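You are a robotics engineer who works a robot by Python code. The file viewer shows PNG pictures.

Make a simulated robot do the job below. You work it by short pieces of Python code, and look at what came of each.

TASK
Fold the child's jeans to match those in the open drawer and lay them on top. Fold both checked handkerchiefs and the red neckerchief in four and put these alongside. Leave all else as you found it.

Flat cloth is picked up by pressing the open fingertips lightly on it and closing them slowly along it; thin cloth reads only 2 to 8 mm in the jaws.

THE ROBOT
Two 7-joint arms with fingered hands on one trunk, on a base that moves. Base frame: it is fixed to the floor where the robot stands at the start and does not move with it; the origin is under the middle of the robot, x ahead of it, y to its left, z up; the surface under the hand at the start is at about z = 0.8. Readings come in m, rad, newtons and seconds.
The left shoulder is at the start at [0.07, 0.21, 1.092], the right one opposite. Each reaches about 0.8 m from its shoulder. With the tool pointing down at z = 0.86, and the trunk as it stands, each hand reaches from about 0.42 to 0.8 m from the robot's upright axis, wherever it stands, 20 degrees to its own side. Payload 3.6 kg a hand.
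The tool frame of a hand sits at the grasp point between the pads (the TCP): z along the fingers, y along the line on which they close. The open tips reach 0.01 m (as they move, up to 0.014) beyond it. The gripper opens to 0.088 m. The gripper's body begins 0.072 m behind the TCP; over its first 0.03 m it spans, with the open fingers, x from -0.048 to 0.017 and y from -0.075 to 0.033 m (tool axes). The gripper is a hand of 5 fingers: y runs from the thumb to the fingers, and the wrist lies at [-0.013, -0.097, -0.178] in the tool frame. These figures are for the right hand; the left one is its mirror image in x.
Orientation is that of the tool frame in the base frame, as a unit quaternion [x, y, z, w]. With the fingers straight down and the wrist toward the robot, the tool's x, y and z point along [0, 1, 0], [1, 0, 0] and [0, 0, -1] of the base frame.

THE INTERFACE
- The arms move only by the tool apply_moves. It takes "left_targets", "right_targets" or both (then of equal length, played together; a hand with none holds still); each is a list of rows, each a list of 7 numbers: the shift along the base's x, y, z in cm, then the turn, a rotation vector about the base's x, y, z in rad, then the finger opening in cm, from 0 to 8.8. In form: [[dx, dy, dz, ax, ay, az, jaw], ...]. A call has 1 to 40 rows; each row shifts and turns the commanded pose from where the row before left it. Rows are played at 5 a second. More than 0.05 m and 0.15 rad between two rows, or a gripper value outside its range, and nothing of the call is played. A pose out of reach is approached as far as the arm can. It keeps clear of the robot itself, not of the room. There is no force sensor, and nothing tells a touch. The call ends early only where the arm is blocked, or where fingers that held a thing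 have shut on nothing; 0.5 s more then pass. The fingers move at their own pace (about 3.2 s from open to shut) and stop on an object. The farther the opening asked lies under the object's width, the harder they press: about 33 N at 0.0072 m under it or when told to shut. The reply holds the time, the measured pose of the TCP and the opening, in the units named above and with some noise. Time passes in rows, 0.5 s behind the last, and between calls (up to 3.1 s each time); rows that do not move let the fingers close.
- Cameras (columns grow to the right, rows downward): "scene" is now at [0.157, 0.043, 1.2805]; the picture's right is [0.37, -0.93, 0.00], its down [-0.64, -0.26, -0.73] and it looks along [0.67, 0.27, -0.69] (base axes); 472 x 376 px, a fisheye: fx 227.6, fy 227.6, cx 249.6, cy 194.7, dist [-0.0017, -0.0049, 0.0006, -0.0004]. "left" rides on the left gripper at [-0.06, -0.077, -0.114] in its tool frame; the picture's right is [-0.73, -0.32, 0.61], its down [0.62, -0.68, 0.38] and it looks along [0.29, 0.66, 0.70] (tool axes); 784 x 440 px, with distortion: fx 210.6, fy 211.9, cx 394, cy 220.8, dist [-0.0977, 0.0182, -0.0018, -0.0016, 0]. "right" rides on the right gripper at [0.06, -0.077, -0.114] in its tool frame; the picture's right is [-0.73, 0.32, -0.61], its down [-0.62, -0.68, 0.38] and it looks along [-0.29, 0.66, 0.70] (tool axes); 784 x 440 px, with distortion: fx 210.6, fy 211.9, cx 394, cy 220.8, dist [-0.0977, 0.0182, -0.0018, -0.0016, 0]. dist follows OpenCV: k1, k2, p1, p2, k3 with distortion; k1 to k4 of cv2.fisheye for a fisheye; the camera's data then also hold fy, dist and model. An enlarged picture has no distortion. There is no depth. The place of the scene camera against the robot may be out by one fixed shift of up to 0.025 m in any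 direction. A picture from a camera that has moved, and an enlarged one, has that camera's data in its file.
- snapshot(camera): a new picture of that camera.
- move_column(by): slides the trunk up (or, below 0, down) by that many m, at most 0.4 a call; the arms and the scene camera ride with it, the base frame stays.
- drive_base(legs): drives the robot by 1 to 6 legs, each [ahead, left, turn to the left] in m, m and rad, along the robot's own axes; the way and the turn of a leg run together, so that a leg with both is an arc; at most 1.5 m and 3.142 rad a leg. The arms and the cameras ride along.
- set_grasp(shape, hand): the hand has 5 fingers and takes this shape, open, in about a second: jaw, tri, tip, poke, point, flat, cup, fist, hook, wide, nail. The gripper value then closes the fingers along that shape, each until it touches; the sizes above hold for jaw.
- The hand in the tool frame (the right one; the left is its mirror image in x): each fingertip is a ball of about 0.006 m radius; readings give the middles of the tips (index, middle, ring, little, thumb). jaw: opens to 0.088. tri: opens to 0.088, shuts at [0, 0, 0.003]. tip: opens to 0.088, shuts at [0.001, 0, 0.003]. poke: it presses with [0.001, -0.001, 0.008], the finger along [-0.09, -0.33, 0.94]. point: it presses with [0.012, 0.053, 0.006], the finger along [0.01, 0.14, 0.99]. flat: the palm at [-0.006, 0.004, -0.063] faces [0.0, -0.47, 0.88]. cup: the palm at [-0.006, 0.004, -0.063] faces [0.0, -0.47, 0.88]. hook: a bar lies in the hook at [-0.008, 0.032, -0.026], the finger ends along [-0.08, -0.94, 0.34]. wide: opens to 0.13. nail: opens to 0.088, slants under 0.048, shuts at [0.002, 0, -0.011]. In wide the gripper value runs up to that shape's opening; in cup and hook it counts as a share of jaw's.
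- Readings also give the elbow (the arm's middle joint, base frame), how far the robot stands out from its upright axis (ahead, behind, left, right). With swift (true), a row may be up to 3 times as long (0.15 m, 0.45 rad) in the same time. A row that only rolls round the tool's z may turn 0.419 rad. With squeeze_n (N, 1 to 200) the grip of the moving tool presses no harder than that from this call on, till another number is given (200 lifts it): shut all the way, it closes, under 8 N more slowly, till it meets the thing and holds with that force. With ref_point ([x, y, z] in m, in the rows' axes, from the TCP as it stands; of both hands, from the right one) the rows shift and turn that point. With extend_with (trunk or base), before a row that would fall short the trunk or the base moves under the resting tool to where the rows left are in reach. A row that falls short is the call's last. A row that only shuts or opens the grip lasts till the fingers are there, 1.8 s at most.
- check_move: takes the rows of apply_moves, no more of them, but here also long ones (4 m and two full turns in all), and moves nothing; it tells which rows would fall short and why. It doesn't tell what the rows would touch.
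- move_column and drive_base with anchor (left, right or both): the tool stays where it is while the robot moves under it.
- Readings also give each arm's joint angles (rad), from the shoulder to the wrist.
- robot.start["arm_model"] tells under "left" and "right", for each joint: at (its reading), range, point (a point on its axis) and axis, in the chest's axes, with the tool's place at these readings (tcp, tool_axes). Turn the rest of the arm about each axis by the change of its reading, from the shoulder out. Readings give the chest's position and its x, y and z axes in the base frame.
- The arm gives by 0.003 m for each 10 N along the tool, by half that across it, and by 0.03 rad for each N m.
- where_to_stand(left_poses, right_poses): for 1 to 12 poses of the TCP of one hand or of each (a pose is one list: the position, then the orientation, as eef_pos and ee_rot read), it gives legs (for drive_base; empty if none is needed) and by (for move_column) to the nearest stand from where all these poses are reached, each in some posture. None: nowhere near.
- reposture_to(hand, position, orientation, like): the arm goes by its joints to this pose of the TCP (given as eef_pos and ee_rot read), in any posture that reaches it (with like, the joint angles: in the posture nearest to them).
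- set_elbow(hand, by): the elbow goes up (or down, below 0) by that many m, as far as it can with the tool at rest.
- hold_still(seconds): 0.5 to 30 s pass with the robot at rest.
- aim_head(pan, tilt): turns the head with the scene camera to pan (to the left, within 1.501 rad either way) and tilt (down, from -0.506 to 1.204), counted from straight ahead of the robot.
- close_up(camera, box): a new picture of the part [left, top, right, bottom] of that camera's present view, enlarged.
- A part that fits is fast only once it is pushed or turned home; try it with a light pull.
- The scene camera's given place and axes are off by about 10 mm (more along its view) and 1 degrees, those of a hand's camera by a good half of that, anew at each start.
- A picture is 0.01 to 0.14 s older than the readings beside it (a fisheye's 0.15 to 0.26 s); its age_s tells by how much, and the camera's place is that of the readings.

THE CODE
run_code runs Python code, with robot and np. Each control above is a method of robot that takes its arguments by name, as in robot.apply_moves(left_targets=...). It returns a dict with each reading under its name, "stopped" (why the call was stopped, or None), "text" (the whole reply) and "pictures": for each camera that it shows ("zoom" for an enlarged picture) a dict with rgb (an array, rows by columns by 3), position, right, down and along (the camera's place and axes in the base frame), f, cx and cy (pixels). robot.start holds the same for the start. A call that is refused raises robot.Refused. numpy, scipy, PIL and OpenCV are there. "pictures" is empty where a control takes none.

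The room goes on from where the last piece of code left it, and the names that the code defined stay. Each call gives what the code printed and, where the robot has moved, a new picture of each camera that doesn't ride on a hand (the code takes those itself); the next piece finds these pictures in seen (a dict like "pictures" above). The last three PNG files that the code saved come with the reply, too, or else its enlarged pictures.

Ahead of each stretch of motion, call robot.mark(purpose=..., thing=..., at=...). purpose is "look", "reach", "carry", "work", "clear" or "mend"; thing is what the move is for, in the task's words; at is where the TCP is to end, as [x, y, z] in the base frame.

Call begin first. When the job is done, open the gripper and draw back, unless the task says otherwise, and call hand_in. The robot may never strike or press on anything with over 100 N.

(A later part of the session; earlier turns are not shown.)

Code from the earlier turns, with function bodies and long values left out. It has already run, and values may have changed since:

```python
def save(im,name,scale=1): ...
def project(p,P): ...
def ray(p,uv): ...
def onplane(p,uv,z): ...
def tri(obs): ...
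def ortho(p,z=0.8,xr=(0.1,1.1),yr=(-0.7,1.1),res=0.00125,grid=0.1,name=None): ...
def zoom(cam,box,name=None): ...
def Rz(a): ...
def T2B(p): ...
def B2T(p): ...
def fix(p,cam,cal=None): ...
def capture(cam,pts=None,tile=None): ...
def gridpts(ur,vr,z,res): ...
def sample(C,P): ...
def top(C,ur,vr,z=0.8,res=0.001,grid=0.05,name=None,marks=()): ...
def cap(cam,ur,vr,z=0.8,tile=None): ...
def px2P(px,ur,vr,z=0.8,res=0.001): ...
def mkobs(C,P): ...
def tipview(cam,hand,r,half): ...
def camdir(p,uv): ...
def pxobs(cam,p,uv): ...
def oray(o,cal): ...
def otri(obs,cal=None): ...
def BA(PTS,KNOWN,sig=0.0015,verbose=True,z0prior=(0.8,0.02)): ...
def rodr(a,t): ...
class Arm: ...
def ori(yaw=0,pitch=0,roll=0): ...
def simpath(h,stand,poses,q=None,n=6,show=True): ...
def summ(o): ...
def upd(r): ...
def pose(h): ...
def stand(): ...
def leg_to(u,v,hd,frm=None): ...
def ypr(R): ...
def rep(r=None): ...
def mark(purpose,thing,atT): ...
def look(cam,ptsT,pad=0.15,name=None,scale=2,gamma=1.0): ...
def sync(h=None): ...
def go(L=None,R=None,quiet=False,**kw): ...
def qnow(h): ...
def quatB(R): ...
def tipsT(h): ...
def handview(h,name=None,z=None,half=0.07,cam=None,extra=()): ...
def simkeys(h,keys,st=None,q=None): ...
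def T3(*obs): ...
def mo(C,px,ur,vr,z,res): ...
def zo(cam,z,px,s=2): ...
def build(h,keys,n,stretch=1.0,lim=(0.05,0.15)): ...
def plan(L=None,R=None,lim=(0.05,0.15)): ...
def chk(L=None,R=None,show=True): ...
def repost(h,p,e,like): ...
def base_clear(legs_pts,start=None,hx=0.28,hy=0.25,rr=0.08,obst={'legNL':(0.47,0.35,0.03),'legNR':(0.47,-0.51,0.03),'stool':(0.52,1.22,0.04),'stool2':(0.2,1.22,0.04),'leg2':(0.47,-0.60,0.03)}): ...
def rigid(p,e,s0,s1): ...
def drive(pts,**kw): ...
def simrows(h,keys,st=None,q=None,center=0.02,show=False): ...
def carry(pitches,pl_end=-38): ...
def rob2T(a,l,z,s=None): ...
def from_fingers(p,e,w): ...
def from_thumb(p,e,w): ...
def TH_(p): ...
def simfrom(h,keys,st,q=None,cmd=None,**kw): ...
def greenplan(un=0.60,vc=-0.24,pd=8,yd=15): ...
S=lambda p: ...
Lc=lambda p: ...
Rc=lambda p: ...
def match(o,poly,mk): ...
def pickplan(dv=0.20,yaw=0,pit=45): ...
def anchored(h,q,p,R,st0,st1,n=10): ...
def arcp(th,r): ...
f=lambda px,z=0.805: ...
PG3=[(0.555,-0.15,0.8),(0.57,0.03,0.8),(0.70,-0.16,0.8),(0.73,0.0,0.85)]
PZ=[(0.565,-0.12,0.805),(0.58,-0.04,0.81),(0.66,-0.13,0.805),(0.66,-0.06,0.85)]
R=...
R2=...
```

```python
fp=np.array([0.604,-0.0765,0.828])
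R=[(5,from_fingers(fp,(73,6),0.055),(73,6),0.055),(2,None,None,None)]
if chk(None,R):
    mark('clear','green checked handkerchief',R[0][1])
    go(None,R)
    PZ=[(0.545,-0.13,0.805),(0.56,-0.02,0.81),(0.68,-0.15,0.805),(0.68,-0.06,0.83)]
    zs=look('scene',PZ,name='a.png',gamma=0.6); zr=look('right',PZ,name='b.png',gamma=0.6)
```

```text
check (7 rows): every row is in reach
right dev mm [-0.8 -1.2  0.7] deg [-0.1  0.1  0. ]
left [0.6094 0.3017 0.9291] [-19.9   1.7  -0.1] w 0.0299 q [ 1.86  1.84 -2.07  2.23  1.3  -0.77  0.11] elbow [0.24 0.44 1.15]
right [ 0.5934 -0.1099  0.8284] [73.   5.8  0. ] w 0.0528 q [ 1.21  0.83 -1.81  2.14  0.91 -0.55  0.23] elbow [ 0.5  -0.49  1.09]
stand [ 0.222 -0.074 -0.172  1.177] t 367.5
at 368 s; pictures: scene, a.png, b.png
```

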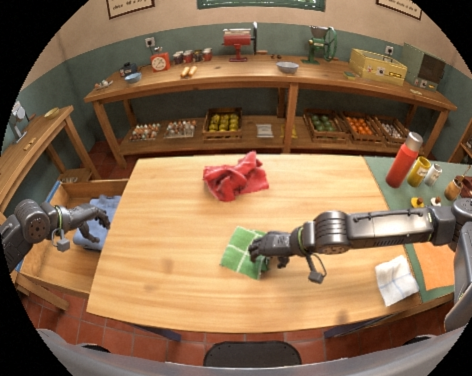

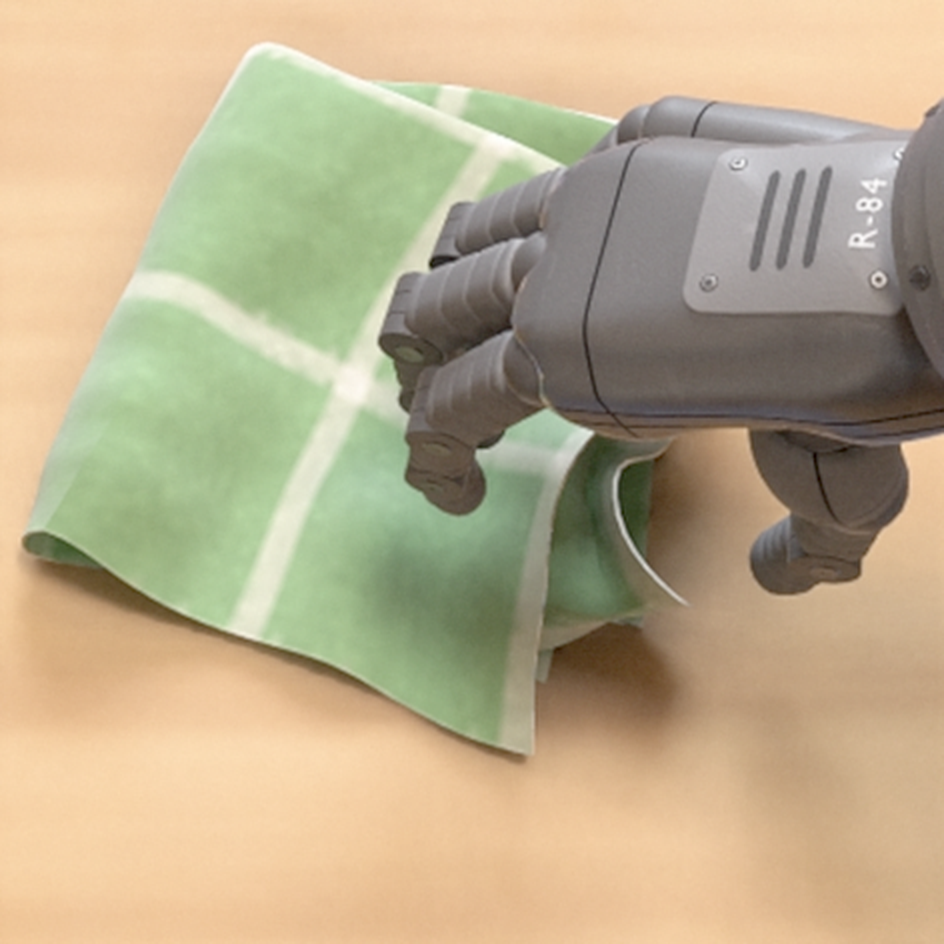

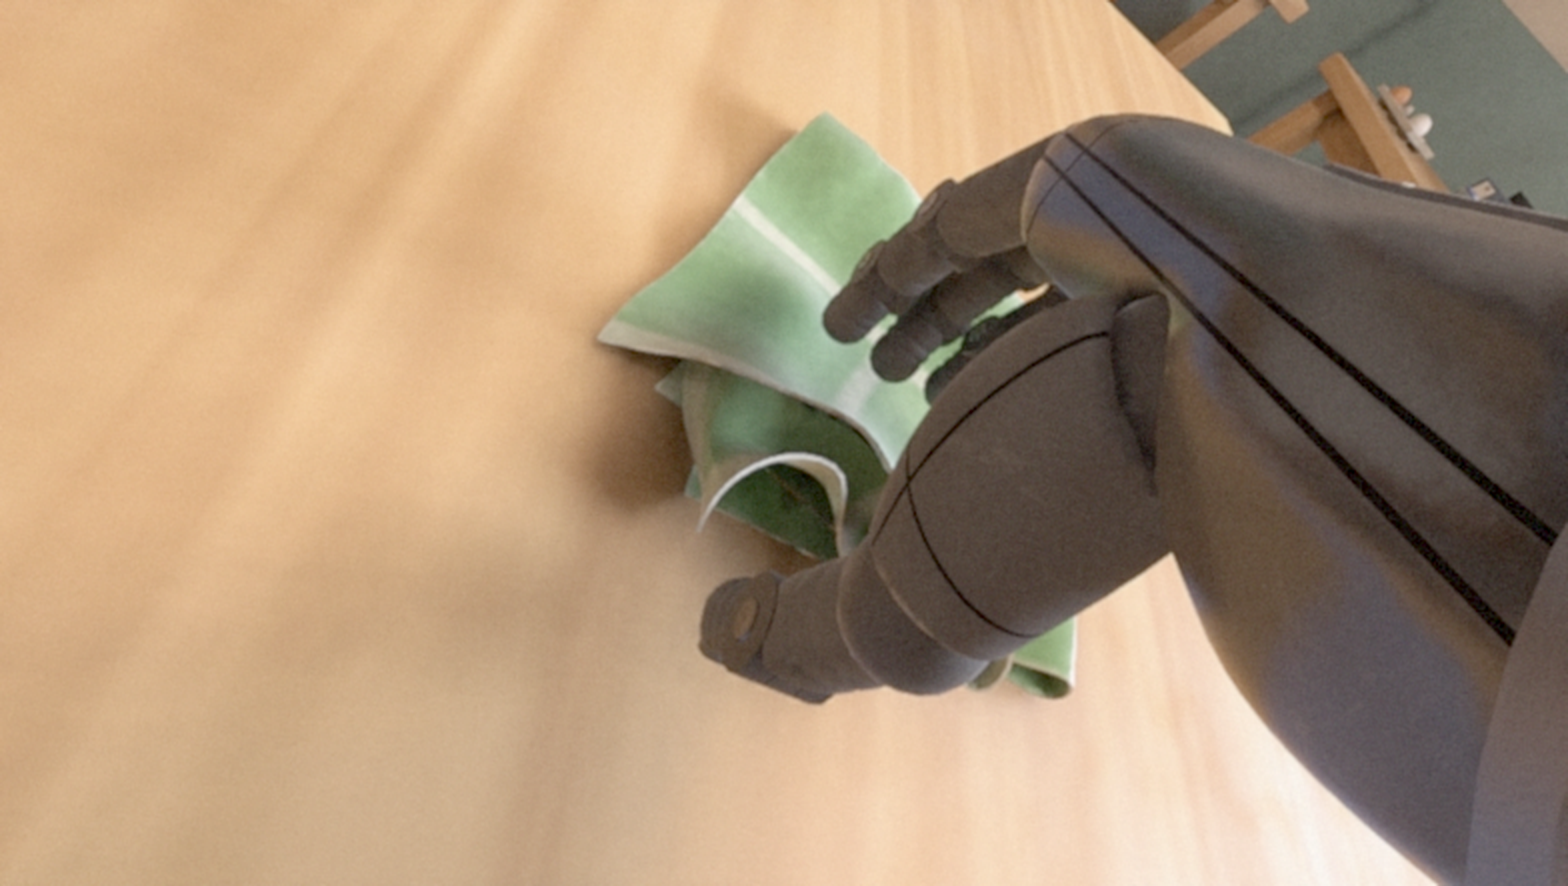

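```python
print('4th',T3(S((533,755)),Rc((597,341))),'3rd',T3(S((690,606)),Rc((698,533))),'2nd',T3(S((546,681)),Rc((655,387))),'1st',T3(S((643,626)),Rc((685,494))))
print('arch',T3(S((615,490)),Rc((800,455))),'4th hem mid',T3(S((562,455)),Rc((850,418))))
print(tipsT('right'))
C=cap('scene',(0.52,0.76),(-0.2,0.06)); top(C,(0.52,0.76),(-0.2,0.06),z=0.81,res=0.0003,grid=0.02,name='a.png')
```

```text
4th (array([ 0.553, -0.091,  0.805]), array([0.8, 0.8])) 3rd (array([ 0.581, -0.124,  0.807]), array([1.1, 1.1])) 2nd (array([ 0.568, -0.095,  0.802]), array([1.1, 1.1])) 1st (array([ 0.579, -0.114,  0.802]), array([0.9, 0.9]))
arch (array([ 0.597, -0.108,  0.82 ]), array([3.8, 3.8])) 4th hem mid (array([ 0.604, -0.098,  0.824]), array([2.4, 2.4]))
[[ 0.59821136 -0.07733968  0.82942309]
 [ 0.61160022 -0.08074484  0.82898315]
 [ 0.62668932 -0.08474789  0.83124907]
 [ 0.63618804 -0.09029263  0.84224544]
 [ 0.58380488 -0.14241192  0.82352423]]
at 368 s; pictures: a.png
```

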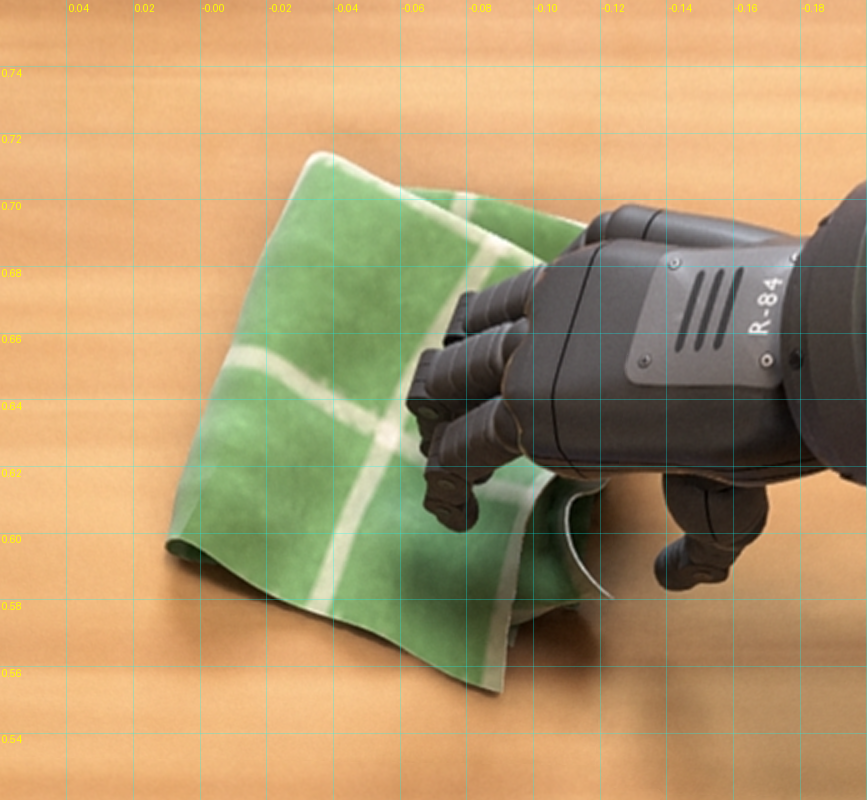

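```python
e=(72,18)
R=[(2,(0.606,-0.116,0.838),(73,11),0.050),(3,from_thumb((0.628,-0.156,0.825),e,0.042),e,0.042)]
simrows('right',R)
if chk(None,R):
    mark('mend','green checked handkerchief',R[-1][1])
    go(None,R)
    PZ=[(0.56,-0.13,0.805),(0.60,-0.08,0.81),(0.69,-0.16,0.805),(0.69,-0.10,0.83)]
    zs=look('scene',PZ,name='a.png',gamma=0.6); zr=look('right',PZ,name='b.png',gamma=0.6); print(tipsT('right'))
```

```text
right err 0.000 margin 0.40 j4 q6 -0.50..-0.15 q2max 0.90 elbow zmin 1.09 end [ 1.33  0.89 -1.98  1.99  1.29 -0.15 -0.15] [ 0.49 -0.51  1.11]
check (5 rows): every row is in reach
right dev mm [-0.8 -1.5  0.6] deg [-0.1  0.1  0.1]
left [0.6094 0.3016 0.9291] [-19.9   1.7  -0.1] w 0.0299 q [ 1.86  1.84 -2.07  2.23  1.3  -0.77  0.11] elbow [0.24 0.44 1.15]
right [ 0.6349 -0.1337  0.8358] [72.1 17.8  0.1] w 0.0421 q [ 1.38  0.9  -2.04  2.01  1.27 -0.12 -0.12] elbow [ 0.49 -0.51  1.12]
stand [ 0.222 -0.074 -0.172  1.177] t 369.5
[[ 0.63836384 -0.10709451  0.84112639]
 [ 0.6516574  -0.11083705  0.8418007 ]
 [ 0.66501234 -0.115375    0.84444315]
 [ 0.6767824  -0.12192246  0.85356325]
 [ 0.62709147 -0.15800925  0.82389349]]
at 370 s; pictures: scene, a.png, b.png
```

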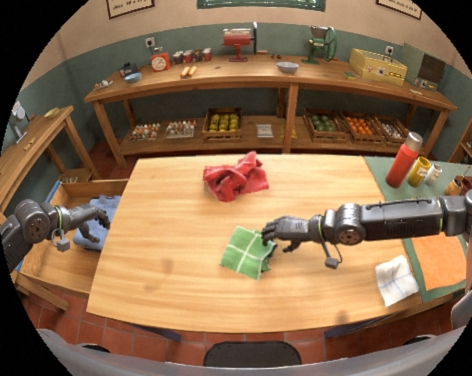

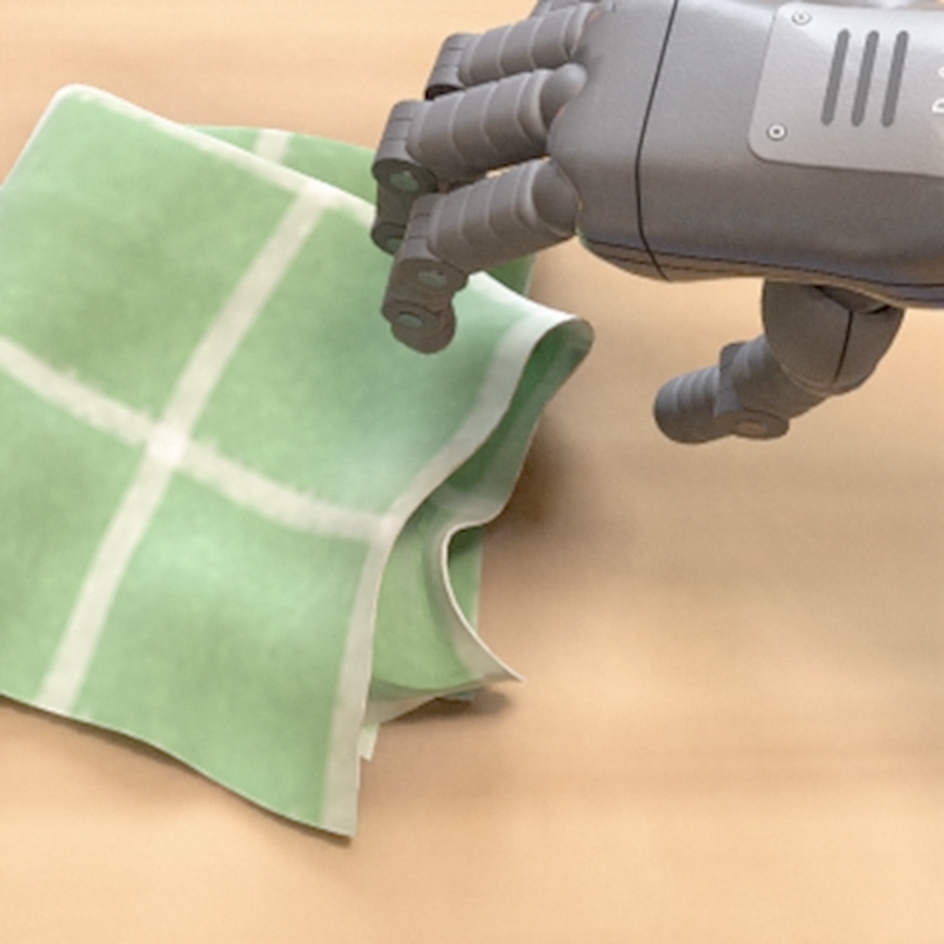

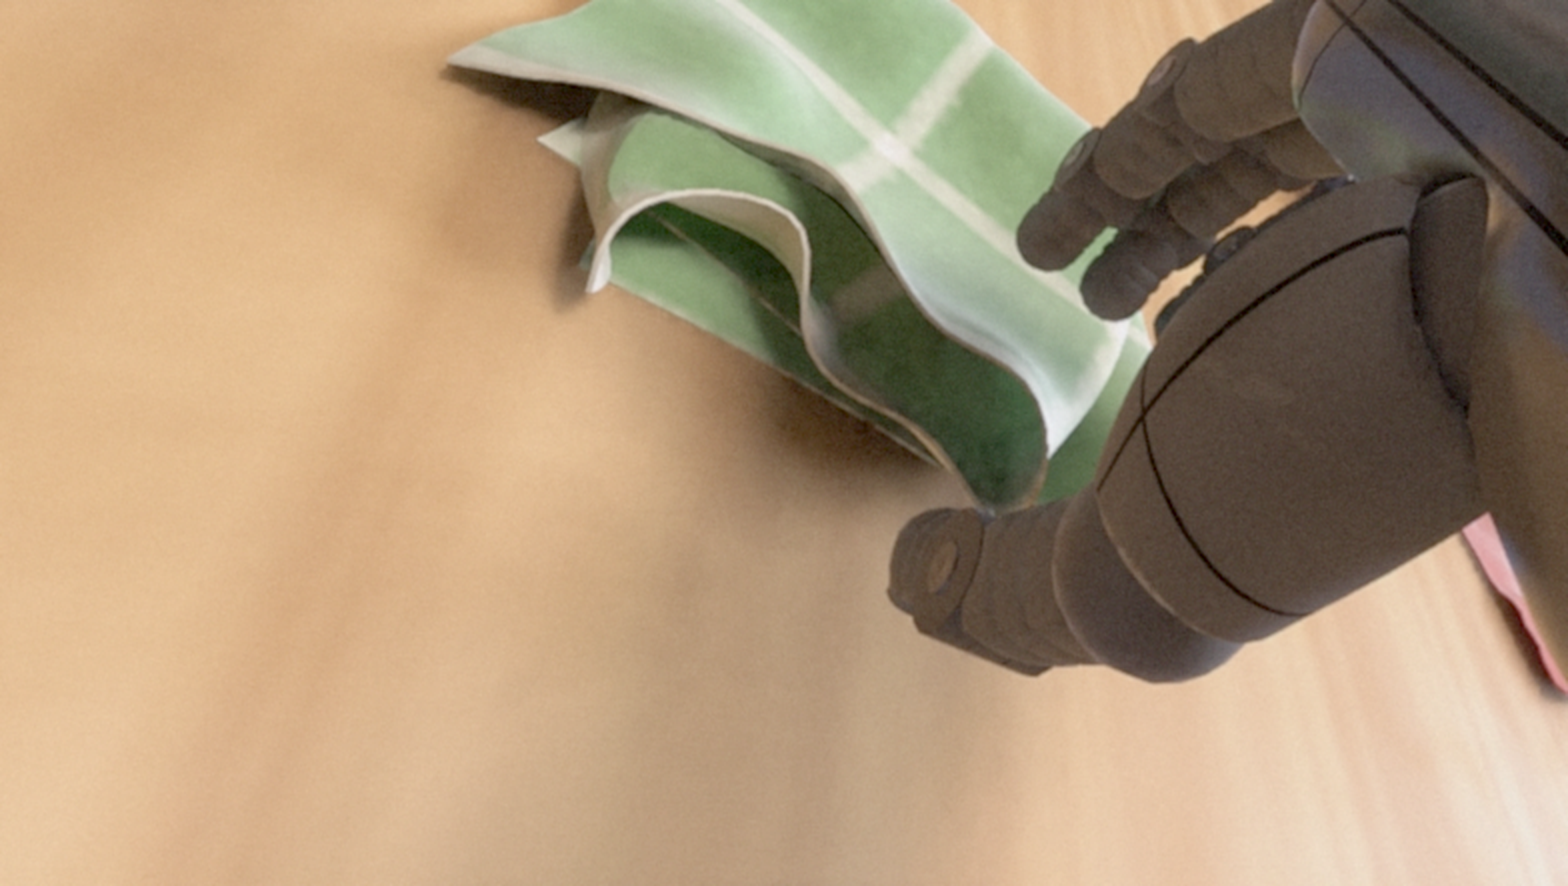

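```python
h4=[(355,835),(362,700),(378,590),(398,535),(440,487),(495,425),(520,380),(540,335),(570,320),(590,328)]
h3=[(523,680),(480,645),(452,595),(447,550),(460,528),(495,518),(520,460),(545,405),(580,365),(592,335)]
for p in [(700,125),(845,190),(905,275),(950,335),(1010,370),(1045,430),(1040,490)]:
    print('4th',p,match(Rc(p),h4,S))
for p in [(680,192),(770,202),(805,250),(805,330),(840,380),(920,430),(975,495)]:
    print('3rd',p,match(Rc(p),h3,S))
```

```text
4th (700, 125) (array([ 0.585, -0.095,  0.818]), array([0.1, 0.1]))
4th (845, 190) (array([ 0.606, -0.104,  0.828]), array([0.2, 0.2]))
4th (905, 275) (array([ 0.618, -0.114,  0.826]), array([0.2, 0.2]))
4th (950, 335) (array([ 0.627, -0.121,  0.826]), array([0.1, 0.1]))
4th (1010, 370) (array([ 0.635, -0.127,  0.83 ]), array([0.1, 0.1]))
4th (1045, 430) (array([ 0.645, -0.132,  0.827]), array([0., 0.]))
4th (1040, 490) (array([ 0.651, -0.136,  0.818]), array([0., 0.]))
3rd (680, 192) (array([ 0.583, -0.114,  0.823]), array([0.1, 0.1]))
3rd (770, 202) (array([ 0.596, -0.11 ,  0.824]), array([0.1, 0.1]))
3rd (805, 250) (array([ 0.605, -0.111,  0.82 ]), array([0.1, 0.1]))
3rd (805, 330) (array([ 0.613, -0.114,  0.807]), array([0., 0.]))
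3rd (840, 380) (array([ 0.619, -0.123,  0.809]), array([0.2, 0.2]))
3rd (920, 430) (array([ 0.631, -0.13 ,  0.813]), array([0.1, 0.1]))
3rd (975, 495) (array([ 0.642, -0.138,  0.813]), array([0.1, 0.1]))
at 370 s; pictures: none, as the robot has not moved
```

```python
e=(70,19); th=np.array([0.6425,-0.119,0.8225])
R=[(2,from_thumb((0.634,-0.143,0.8245),e,0.034),e,0.034),(3,from_thumb(th,e,0.022),e,0.022)]
R2=[(4,from_thumb(th,e,0.0),e,0.0),(2,None,None,None)]
R3=[(5,from_thumb(th+[0.028,-0.001,0.001],(74,18),0.0),(74,18),0.0)]
simrows('right',R+R2+R3)
if chk(None,R+R2+R3):
    mark('mend','green checked handkerchief',R2[0][1])
    go(None,R)
    zs=look('scene',PZ,name='a.png',gamma=0.6); zr=look('right',PZ,name='b.png',gamma=0.6); print(tipsT('right'))
```

```text
right err 0.000 margin 0.48 j3 q6 -0.23..-0.06 q2max 0.89 elbow zmin 1.08 end [ 1.27  0.79 -1.88  1.82  1.82 -0.22 -0.69] [ 0.51 -0.48  1.1 ]
check (16 rows): every row is in reach
right dev mm [-1.7 -0.9  0.3] deg [-0.3  0.3  0.2]
left [0.6093 0.3016 0.9291] [-19.9   1.7  -0.1] w 0.0299 q [ 1.86  1.84 -2.07  2.23  1.3  -0.77  0.11] elbow [0.24 0.44 1.15]
right [ 0.6461 -0.1055  0.8302] [70.1 18.6  0.2] w 0.0231 q [ 1.18  0.85 -1.81  1.96  1.06 -0.23  0.04] elbow [ 0.49 -0.49  1.09]
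stand [ 0.222 -0.074 -0.172  1.177] t 371.1
[[ 0.64662449 -0.08864316  0.83223159]
 [ 0.6605164  -0.09257637  0.83327309]
 [ 0.6721258  -0.10019276  0.83468115]
 [ 0.68454793 -0.10591883  0.84533022]
 [ 0.64163947 -0.11716622  0.82354629]]
at 371 s; pictures: scene, a.png, b.png
```

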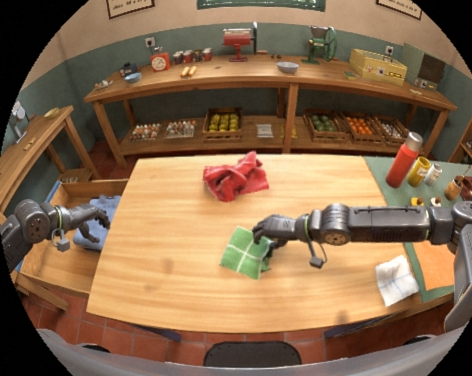

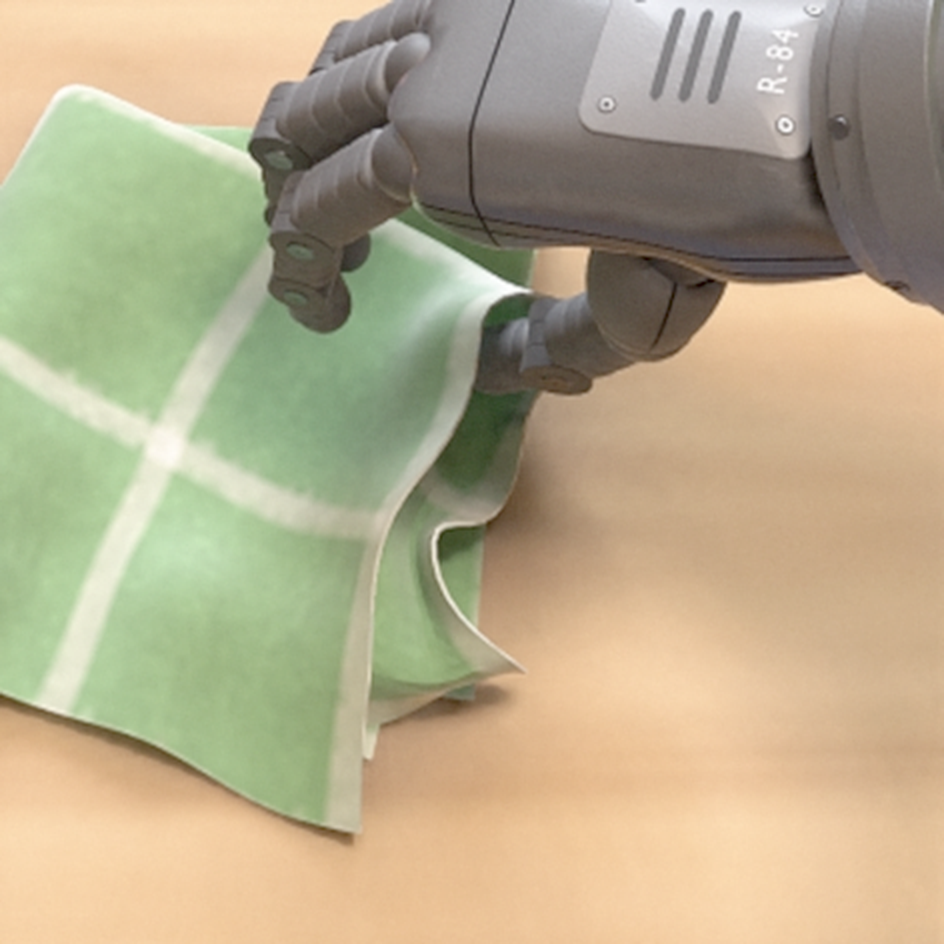

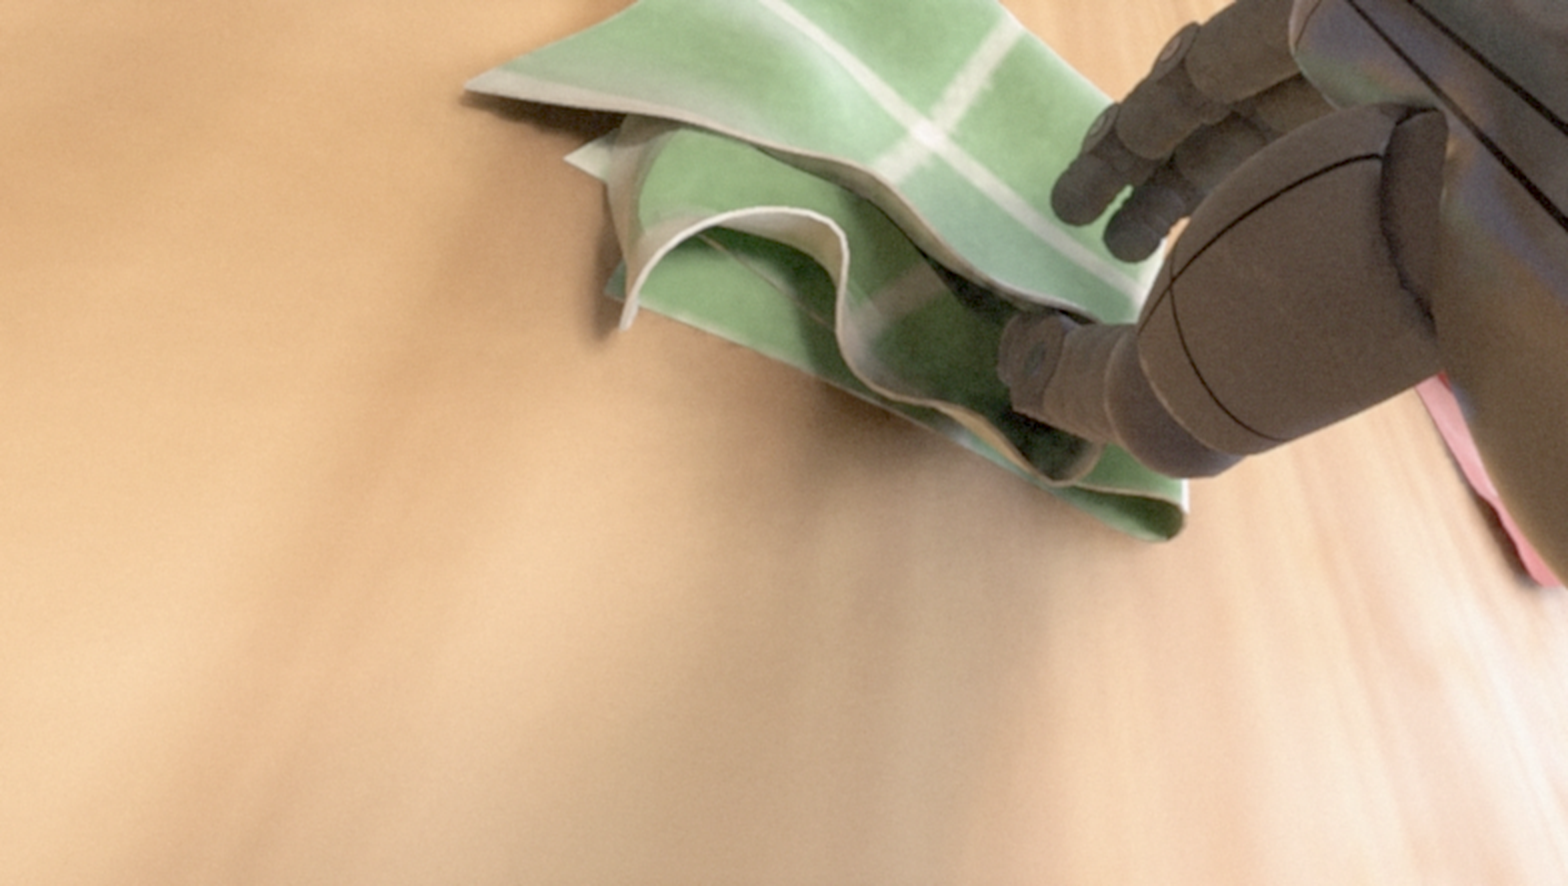

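```python
th=np.array([0.6435,-0.116,0.8215]); e=(70,18)
R2=[(4,from_thumb(th,e,0.0),e,0.0),(2,None,None,None),(5,from_thumb(th+[0.027,-0.003,0.002],(73,16),0.0),(73,16),0.0)]
mark('mend','green checked handkerchief',R2[-1][1])
go(None,R2,squeeze_n=6)
PZ=[(0.55,-0.13,0.805),(0.59,0.01,0.81),(0.69,-0.16,0.805),(0.72,-0.03,0.83)]
zs=look('scene',PZ,name='a.png',gamma=0.6); zr=look('right',PZ,name='b.png',gamma=0.6); print(tipsT('right'))
```

```text
right dev mm [-1.4 -0.9  0.6] deg [ 0.2  0.2 -0.3]
left [0.6093 0.3015 0.9292] [-19.9   1.7  -0.1] w 0.0299 q [ 1.86  1.84 -2.07  2.23  1.3  -0.77  0.11] elbow [0.24 0.44 1.15]
right [ 0.6706 -0.1149  0.8277] [72.7 16.1  0.2] w 0.0 q [ 1.41  0.76 -2.05  1.85  1.71 -0.13 -0.49] elbow [ 0.52 -0.48  1.13]
stand [ 0.222 -0.074 -0.172  1.177] t 373.9
[[ 0.66746192 -0.10928971  0.82462653]
 [ 0.68032949 -0.11302501  0.82370824]
 [ 0.69370083 -0.1226098   0.8268322 ]
 [ 0.70474175 -0.12834372  0.83801345]
 [ 0.66855192 -0.11889948  0.82247148]]
at 374 s; pictures: scene, a.png, b.png
```

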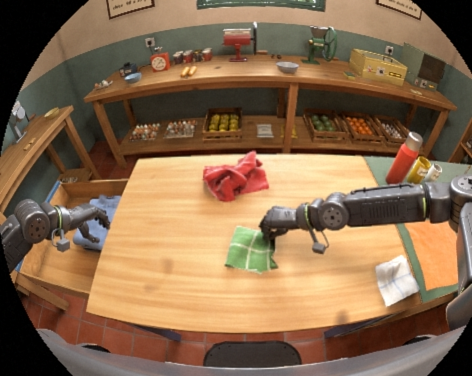

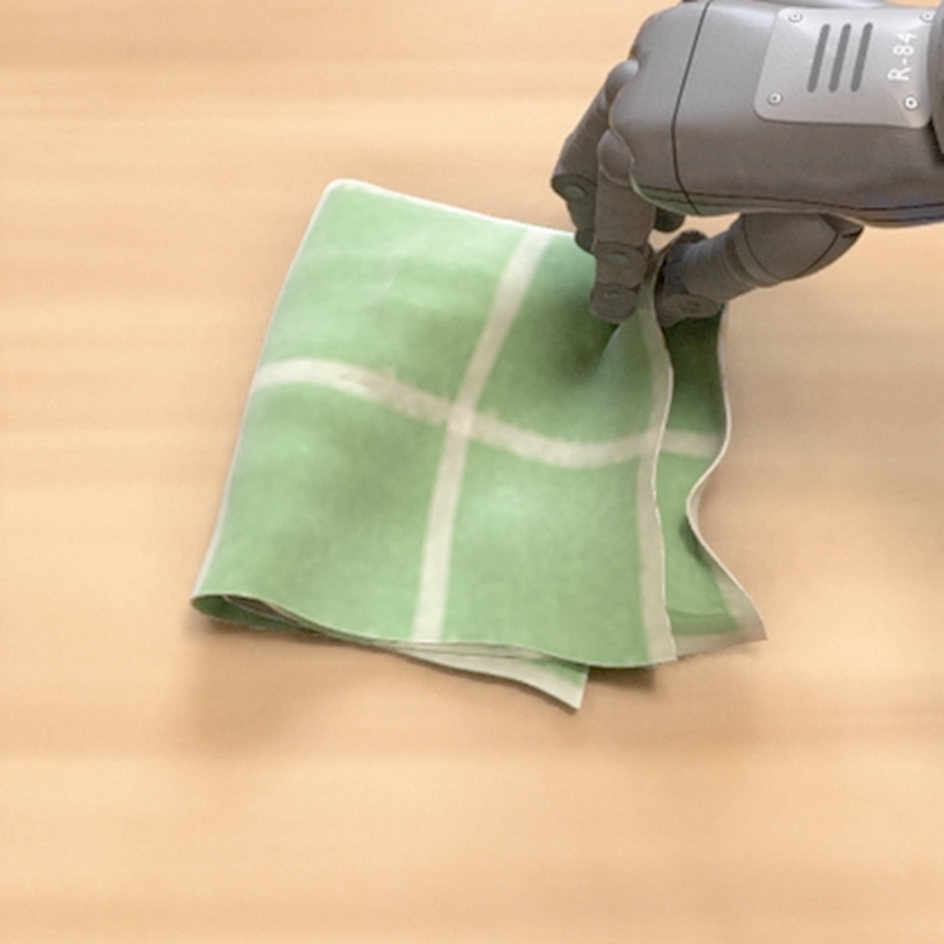

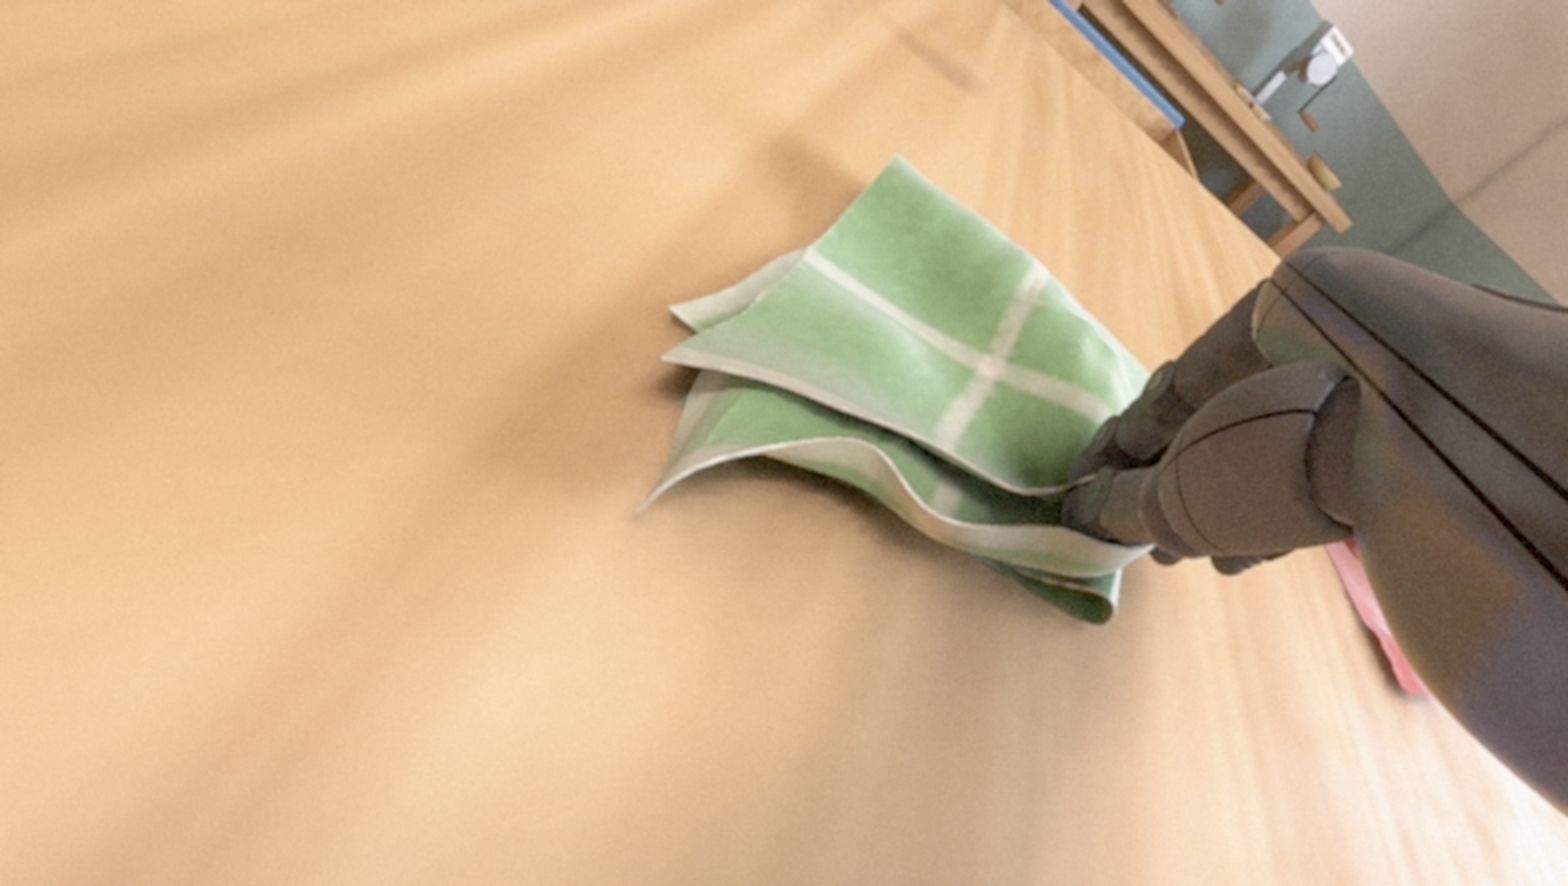

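```python
print('4th',T3(S((677,657)),Rc((662,357))),'3rd',T3(S((767,638)),Rc((637,513))),'2nd',T3(S((580,709)),Rc((670,308))))
print('fold near',T3(S((192,600)),Rc((897,156))),'3/4 near',T3(S((427,638)),Rc((808,254))))
C=cap('scene',(0.52,0.76),(-0.2,0.06)); top(C,(0.52,0.76),(-0.2,0.06),z=0.81,res=0.0003,grid=0.02,name='a.png')
```

```text
4th (array([ 0.576, -0.118,  0.818]), array([0.6, 0.6])) 3rd (array([ 0.585, -0.141,  0.808]), array([0.4, 0.4])) 2nd (array([ 0.57 , -0.095,  0.805]), array([0.2, 0.2]))
fold near (array([ 0.593, -0.003,  0.817]), array([0.5, 0.5])) 3/4 near (array([ 0.586, -0.059,  0.807]), array([1., 1.]))
at 374 s; pictures: a.png
```

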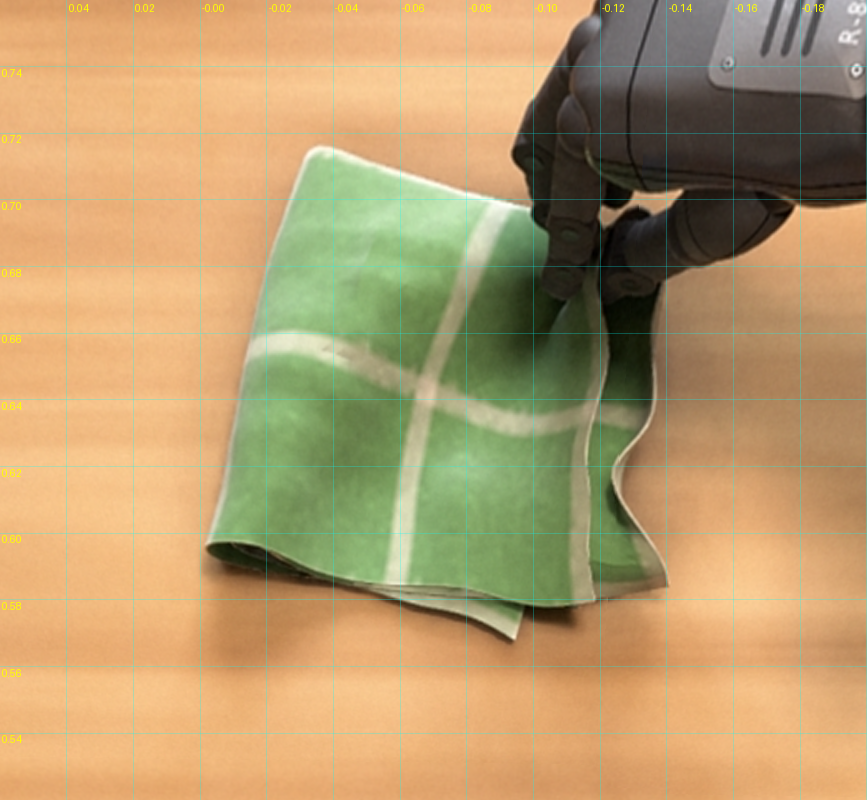

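```python
R=[(4,from_thumb(th+[0.016,0.003,0.001],(66,14),0.0),(66,14),0.0)]
simrows('right',R)
if chk(None,R):
    mark('mend','green checked handkerchief',R[-1][1])
    go(None,R)
    zs=look('scene',PZ,name='a.png',gamma=0.6); zr=look('right',PZ,name='b.png',gamma=0.6); print(tipsT('right'))
    C=cap('scene',(0.52,0.76),(-0.2,0.06)); top(C,(0.52,0.76),(-0.2,0.06),z=0.81,res=0.0003,grid=0.02,name='c.png')
```

```text
right err 0.000 margin 0.46 j3 q6 -0.36..-0.10 q2max 0.80 elbow zmin 1.08 end [ 1.17  0.8  -1.76  1.93  0.95 -0.36  0.22] [ 0.5  -0.49  1.08]
check (4 rows): every row is in reach
right dev mm [-1.3 -0.5 -0.2] deg [-0.   0.1  0.4]
left [0.6094 0.3017 0.9291] [-19.9   1.7  -0.1] w 0.0299 q [ 1.86  1.84 -2.07  2.23  1.3  -0.77  0.11] elbow [0.24 0.44 1.15]
right [ 0.6603 -0.1086  0.8257] [66.3 13.9  0.1] w 0.0 q [ 1.18  0.81 -1.77  1.94  0.95 -0.35  0.21] elbow [ 0.5  -0.49  1.08]
stand [ 0.222 -0.073 -0.172  1.177] t 375.3
[[ 0.65774222 -0.10280145  0.8224494 ]
 [ 0.670104   -0.10797311  0.82154917]
 [ 0.68237397 -0.11886495  0.82490113]
 [ 0.69286296 -0.12538391  0.83618316]
 [ 0.65773322 -0.11254403  0.82064325]]
at 375 s; pictures: scene, a.png, b.png, c.png
```

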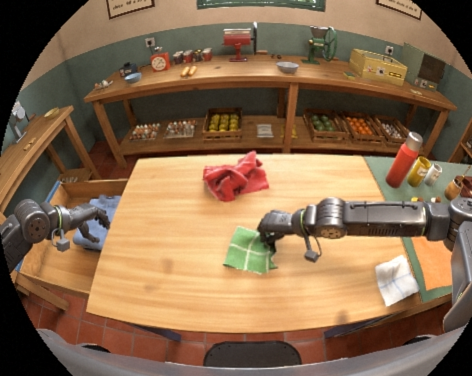

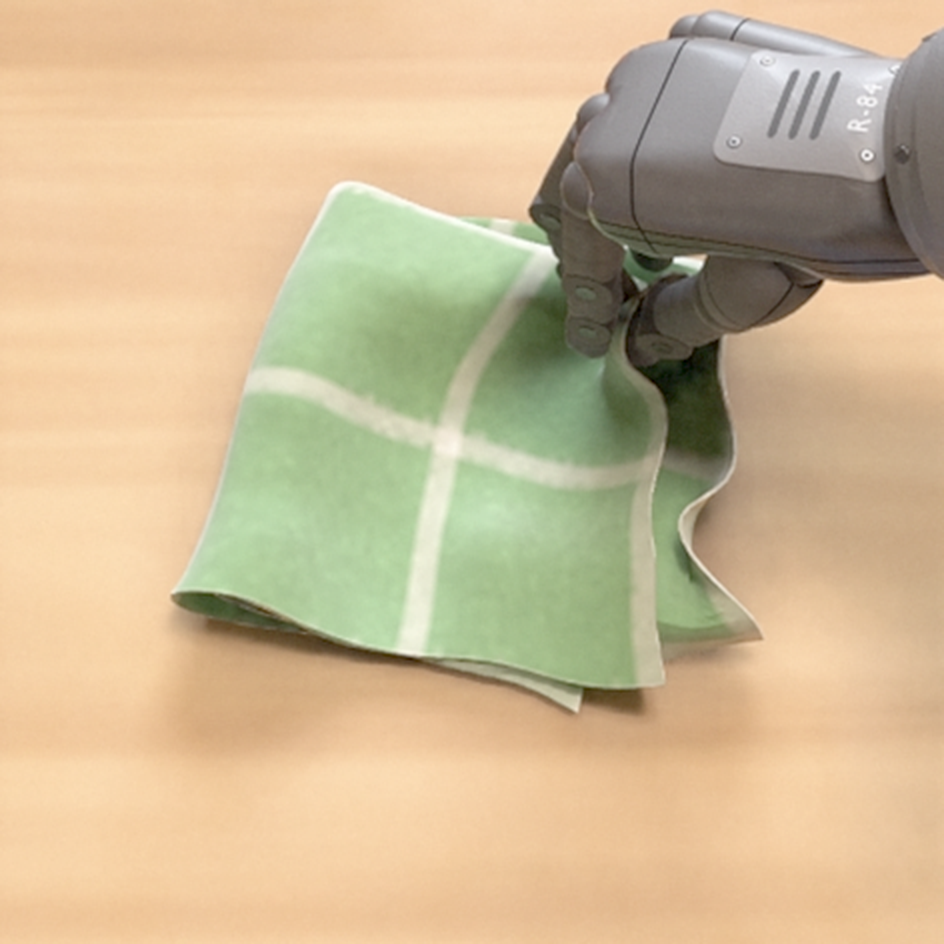

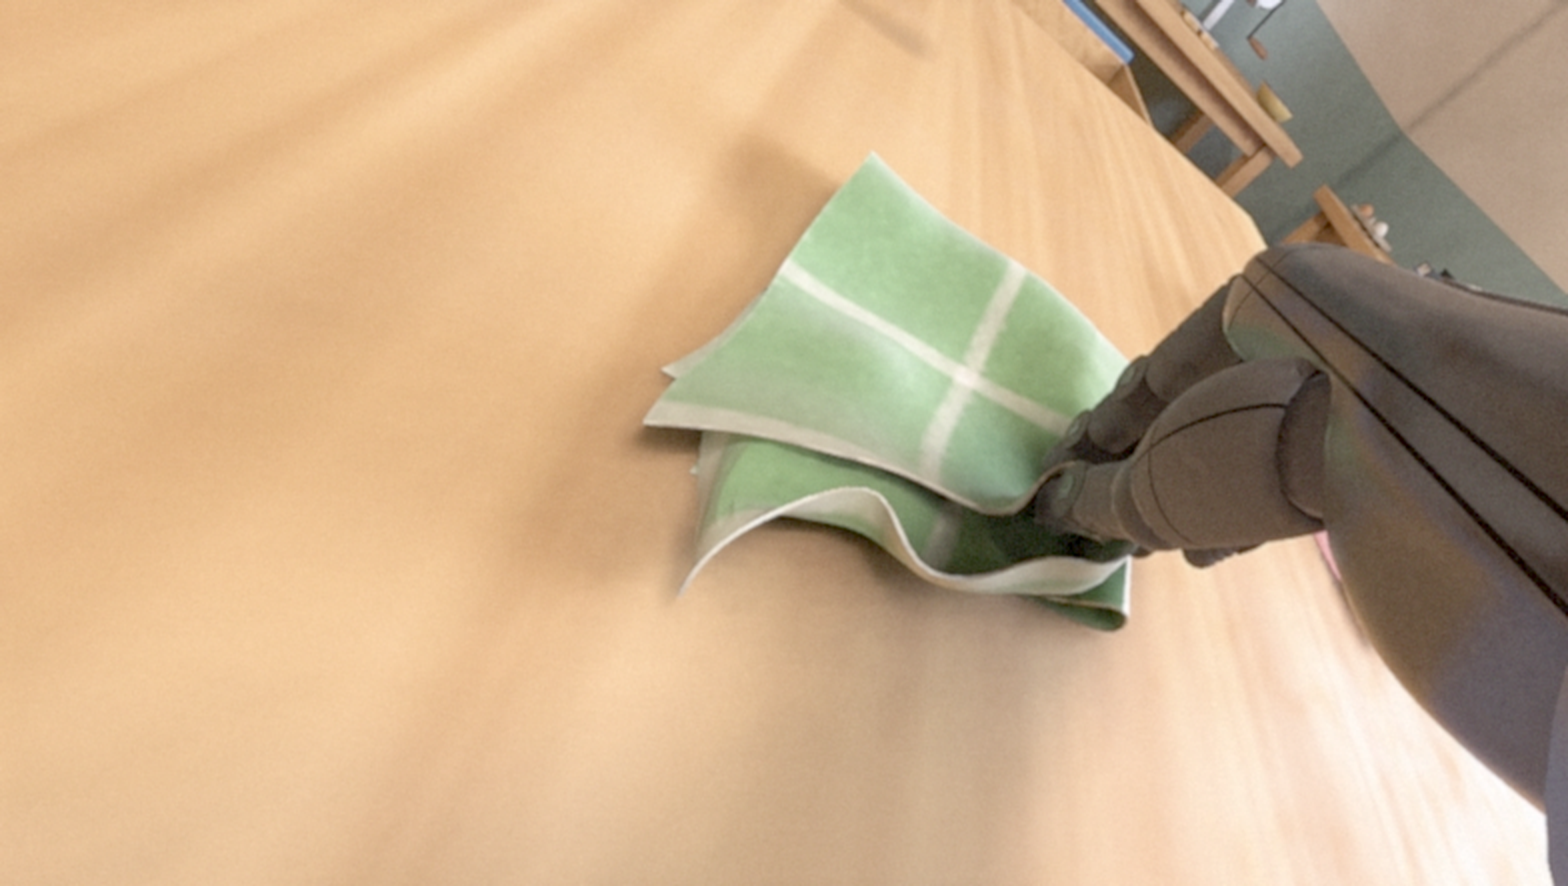

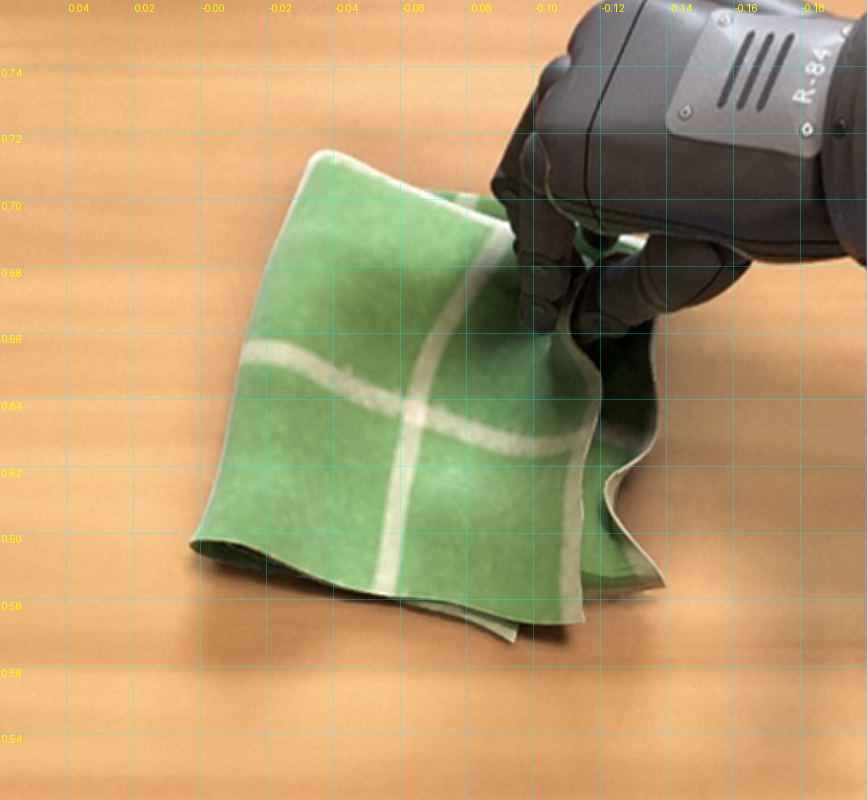

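```python
t0=np.array([0.6578,-0.1125,0.8215])
R=[(3,from_thumb(t0,(66,14),0.018),(66,14),0.018),
   (3,from_thumb(t0+[-0.012,-0.036,0.008],(64,12),0.020),(64,12),0.020),
   (3,(0.632,-0.168,0.858),(48,4),0.012),
   (8,(0.596,-0.172,0.835),(-10,2),0.0),
   (2,(0.591,-0.160,0.8135),(-10,2),0.0)]
R2=[(7,(0.590,-0.119,0.8130),(-10,2),0.0)]
simrows('right',R+R2,show=True)
print(chk(None,R+R2))
```

```text
right err 0.000 margin 0.00 j6 q6 -1.41..-0.36 q2max 0.98 elbow zmin 1.04 end [ 1.71  0.06 -2.44  2.2   0.67 -1.39  2.64] [ 0.6  -0.29  1.2 ]
[[ 1.17  0.79 -1.76  1.93  0.94 -0.36  0.22]
 [ 1.16  0.78 -1.75  1.92  0.94 -0.37  0.22]
 [ 1.16  0.78 -1.74  1.92  0.94 -0.38  0.23]
 [ 1.16  0.78 -1.74  1.93  0.94 -0.38  0.23]
 [ 1.17  0.81 -1.74  1.95  0.94 -0.38  0.22]
 [ 1.17  0.85 -1.75  1.98  0.95 -0.4   0.22]
 [ 1.17  0.89 -1.74  2.01  0.95 -0.42  0.23]
 [ 1.16  0.93 -1.7   2.07  0.89 -0.5   0.31]
 [ 1.14  0.96 -1.65  2.14  0.81 -0.63  0.44]
 [ 1.11  0.98 -1.6   2.2   0.74 -0.75  0.59]
 [ 1.07  0.98 -1.57  2.25  0.64 -0.85  0.73]
 [ 1.02  0.96 -1.54  2.29  0.53 -0.96  0.89]
 [ 0.98  0.93 -1.52  2.33  0.43 -1.09  1.05]
 [ 0.94  0.89 -1.51  2.35  0.35 -1.24  1.2 ]
 [ 0.92  0.85 -1.51  2.36  0.29 -1.38  1.34]
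 [ 1.36  0.73 -2.    2.36  0.35 -1.41  1.8 ]
 [ 1.61  0.54 -2.28  2.36  0.44 -1.41  2.17]
 [ 1.7   0.41 -2.39  2.35  0.51 -1.41  2.38]
 [ 1.73  0.34 -2.43  2.34  0.55 -1.41  2.48]
 [ 1.73  0.31 -2.45  2.33  0.55 -1.41  2.52]
 [ 1.7   0.27 -2.46  2.3   0.54 -1.41  2.56]
 [ 1.68  0.23 -2.47  2.28  0.55 -1.41  2.58]
 [ 1.68  0.21 -2.46  2.27  0.56 -1.41  2.59]
 [ 1.69  0.19 -2.46  2.26  0.58 -1.41  2.6 ]
 [ 1.69  0.16 -2.45  2.25  0.6  -1.41  2.6 ]
 [ 1.69  0.14 -2.45  2.24  0.62 -1.4   2.61]
 [ 1.69  0.11 -2.44  2.22  0.63 -1.4   2.62]
 [ 1.7   0.09 -2.44  2.22  0.65 -1.4   2.63]
 [ 1.7   0.07 -2.44  2.21  0.66 -1.39  2.64]
 [ 1.71  0.06 -2.44  2.2   0.67 -1.39  2.64]]
check (30 rows): every row is in reach
True
at 375 s; pictures: scene
```

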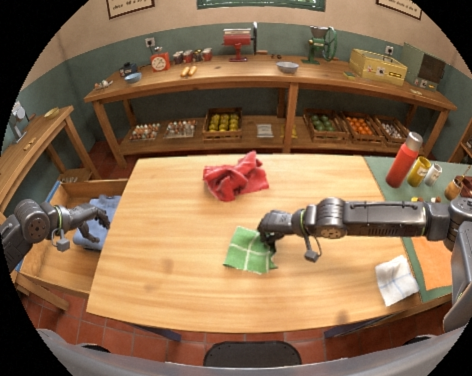

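```python
for e2 in [(20,8),(20,14),(15,14),(25,8)]:
    R=[(3,from_thumb(t0,(66,14),0.018),(66,14),0.018),
       (3,from_thumb(t0+[-0.012,-0.036,0.008],(64,12),0.020),(64,12),0.020),
       (3,(0.632,-0.168,0.855),(50,7),0.012),
       (5,(0.598,-0.172,0.835),e2,0.0),
       (2,(0.593,-0.160,0.8135),e2,0.0)]
    R2=[(7,(0.591,-0.120,0.8130),e2,0.0)]
    print(e2); simrows('right',R+R2)
```

```text
(20, 8)
right err 0.000 margin 0.08 j6 q6 -1.33..-0.36 q2max 1.01 elbow zmin 0.99 end [ 0.7   0.71 -1.51  2.29  0.   -1.33  1.27] [ 0.45 -0.46  0.99]
(20, 14)
right err 0.000 margin 0.12 j4 q6 -1.28..-0.36 q2max 1.01 elbow zmin 0.97 end [ 0.58  0.73 -1.46  2.3  -0.18 -1.28  1.26] [ 0.43 -0.47  0.97]
(15, 14)
right err 0.000 margin 0.05 j6 q6 -1.37..-0.36 q2max 1.01 elbow zmin 0.96 end [ 0.52  0.69 -1.41  2.29 -0.22 -1.37  1.27] [ 0.42 -0.46  0.96]
(25, 8)
right err 0.000 margin 0.13 j4 q6 -1.24..-0.36 q2max 1.01 elbow zmin 0.99 end [ 0.72  0.75 -1.52  2.29  0.04 -1.24  1.21] [ 0.45 -0.47  0.99]
at 375 s; pictures: none, as the robot has not moved
```

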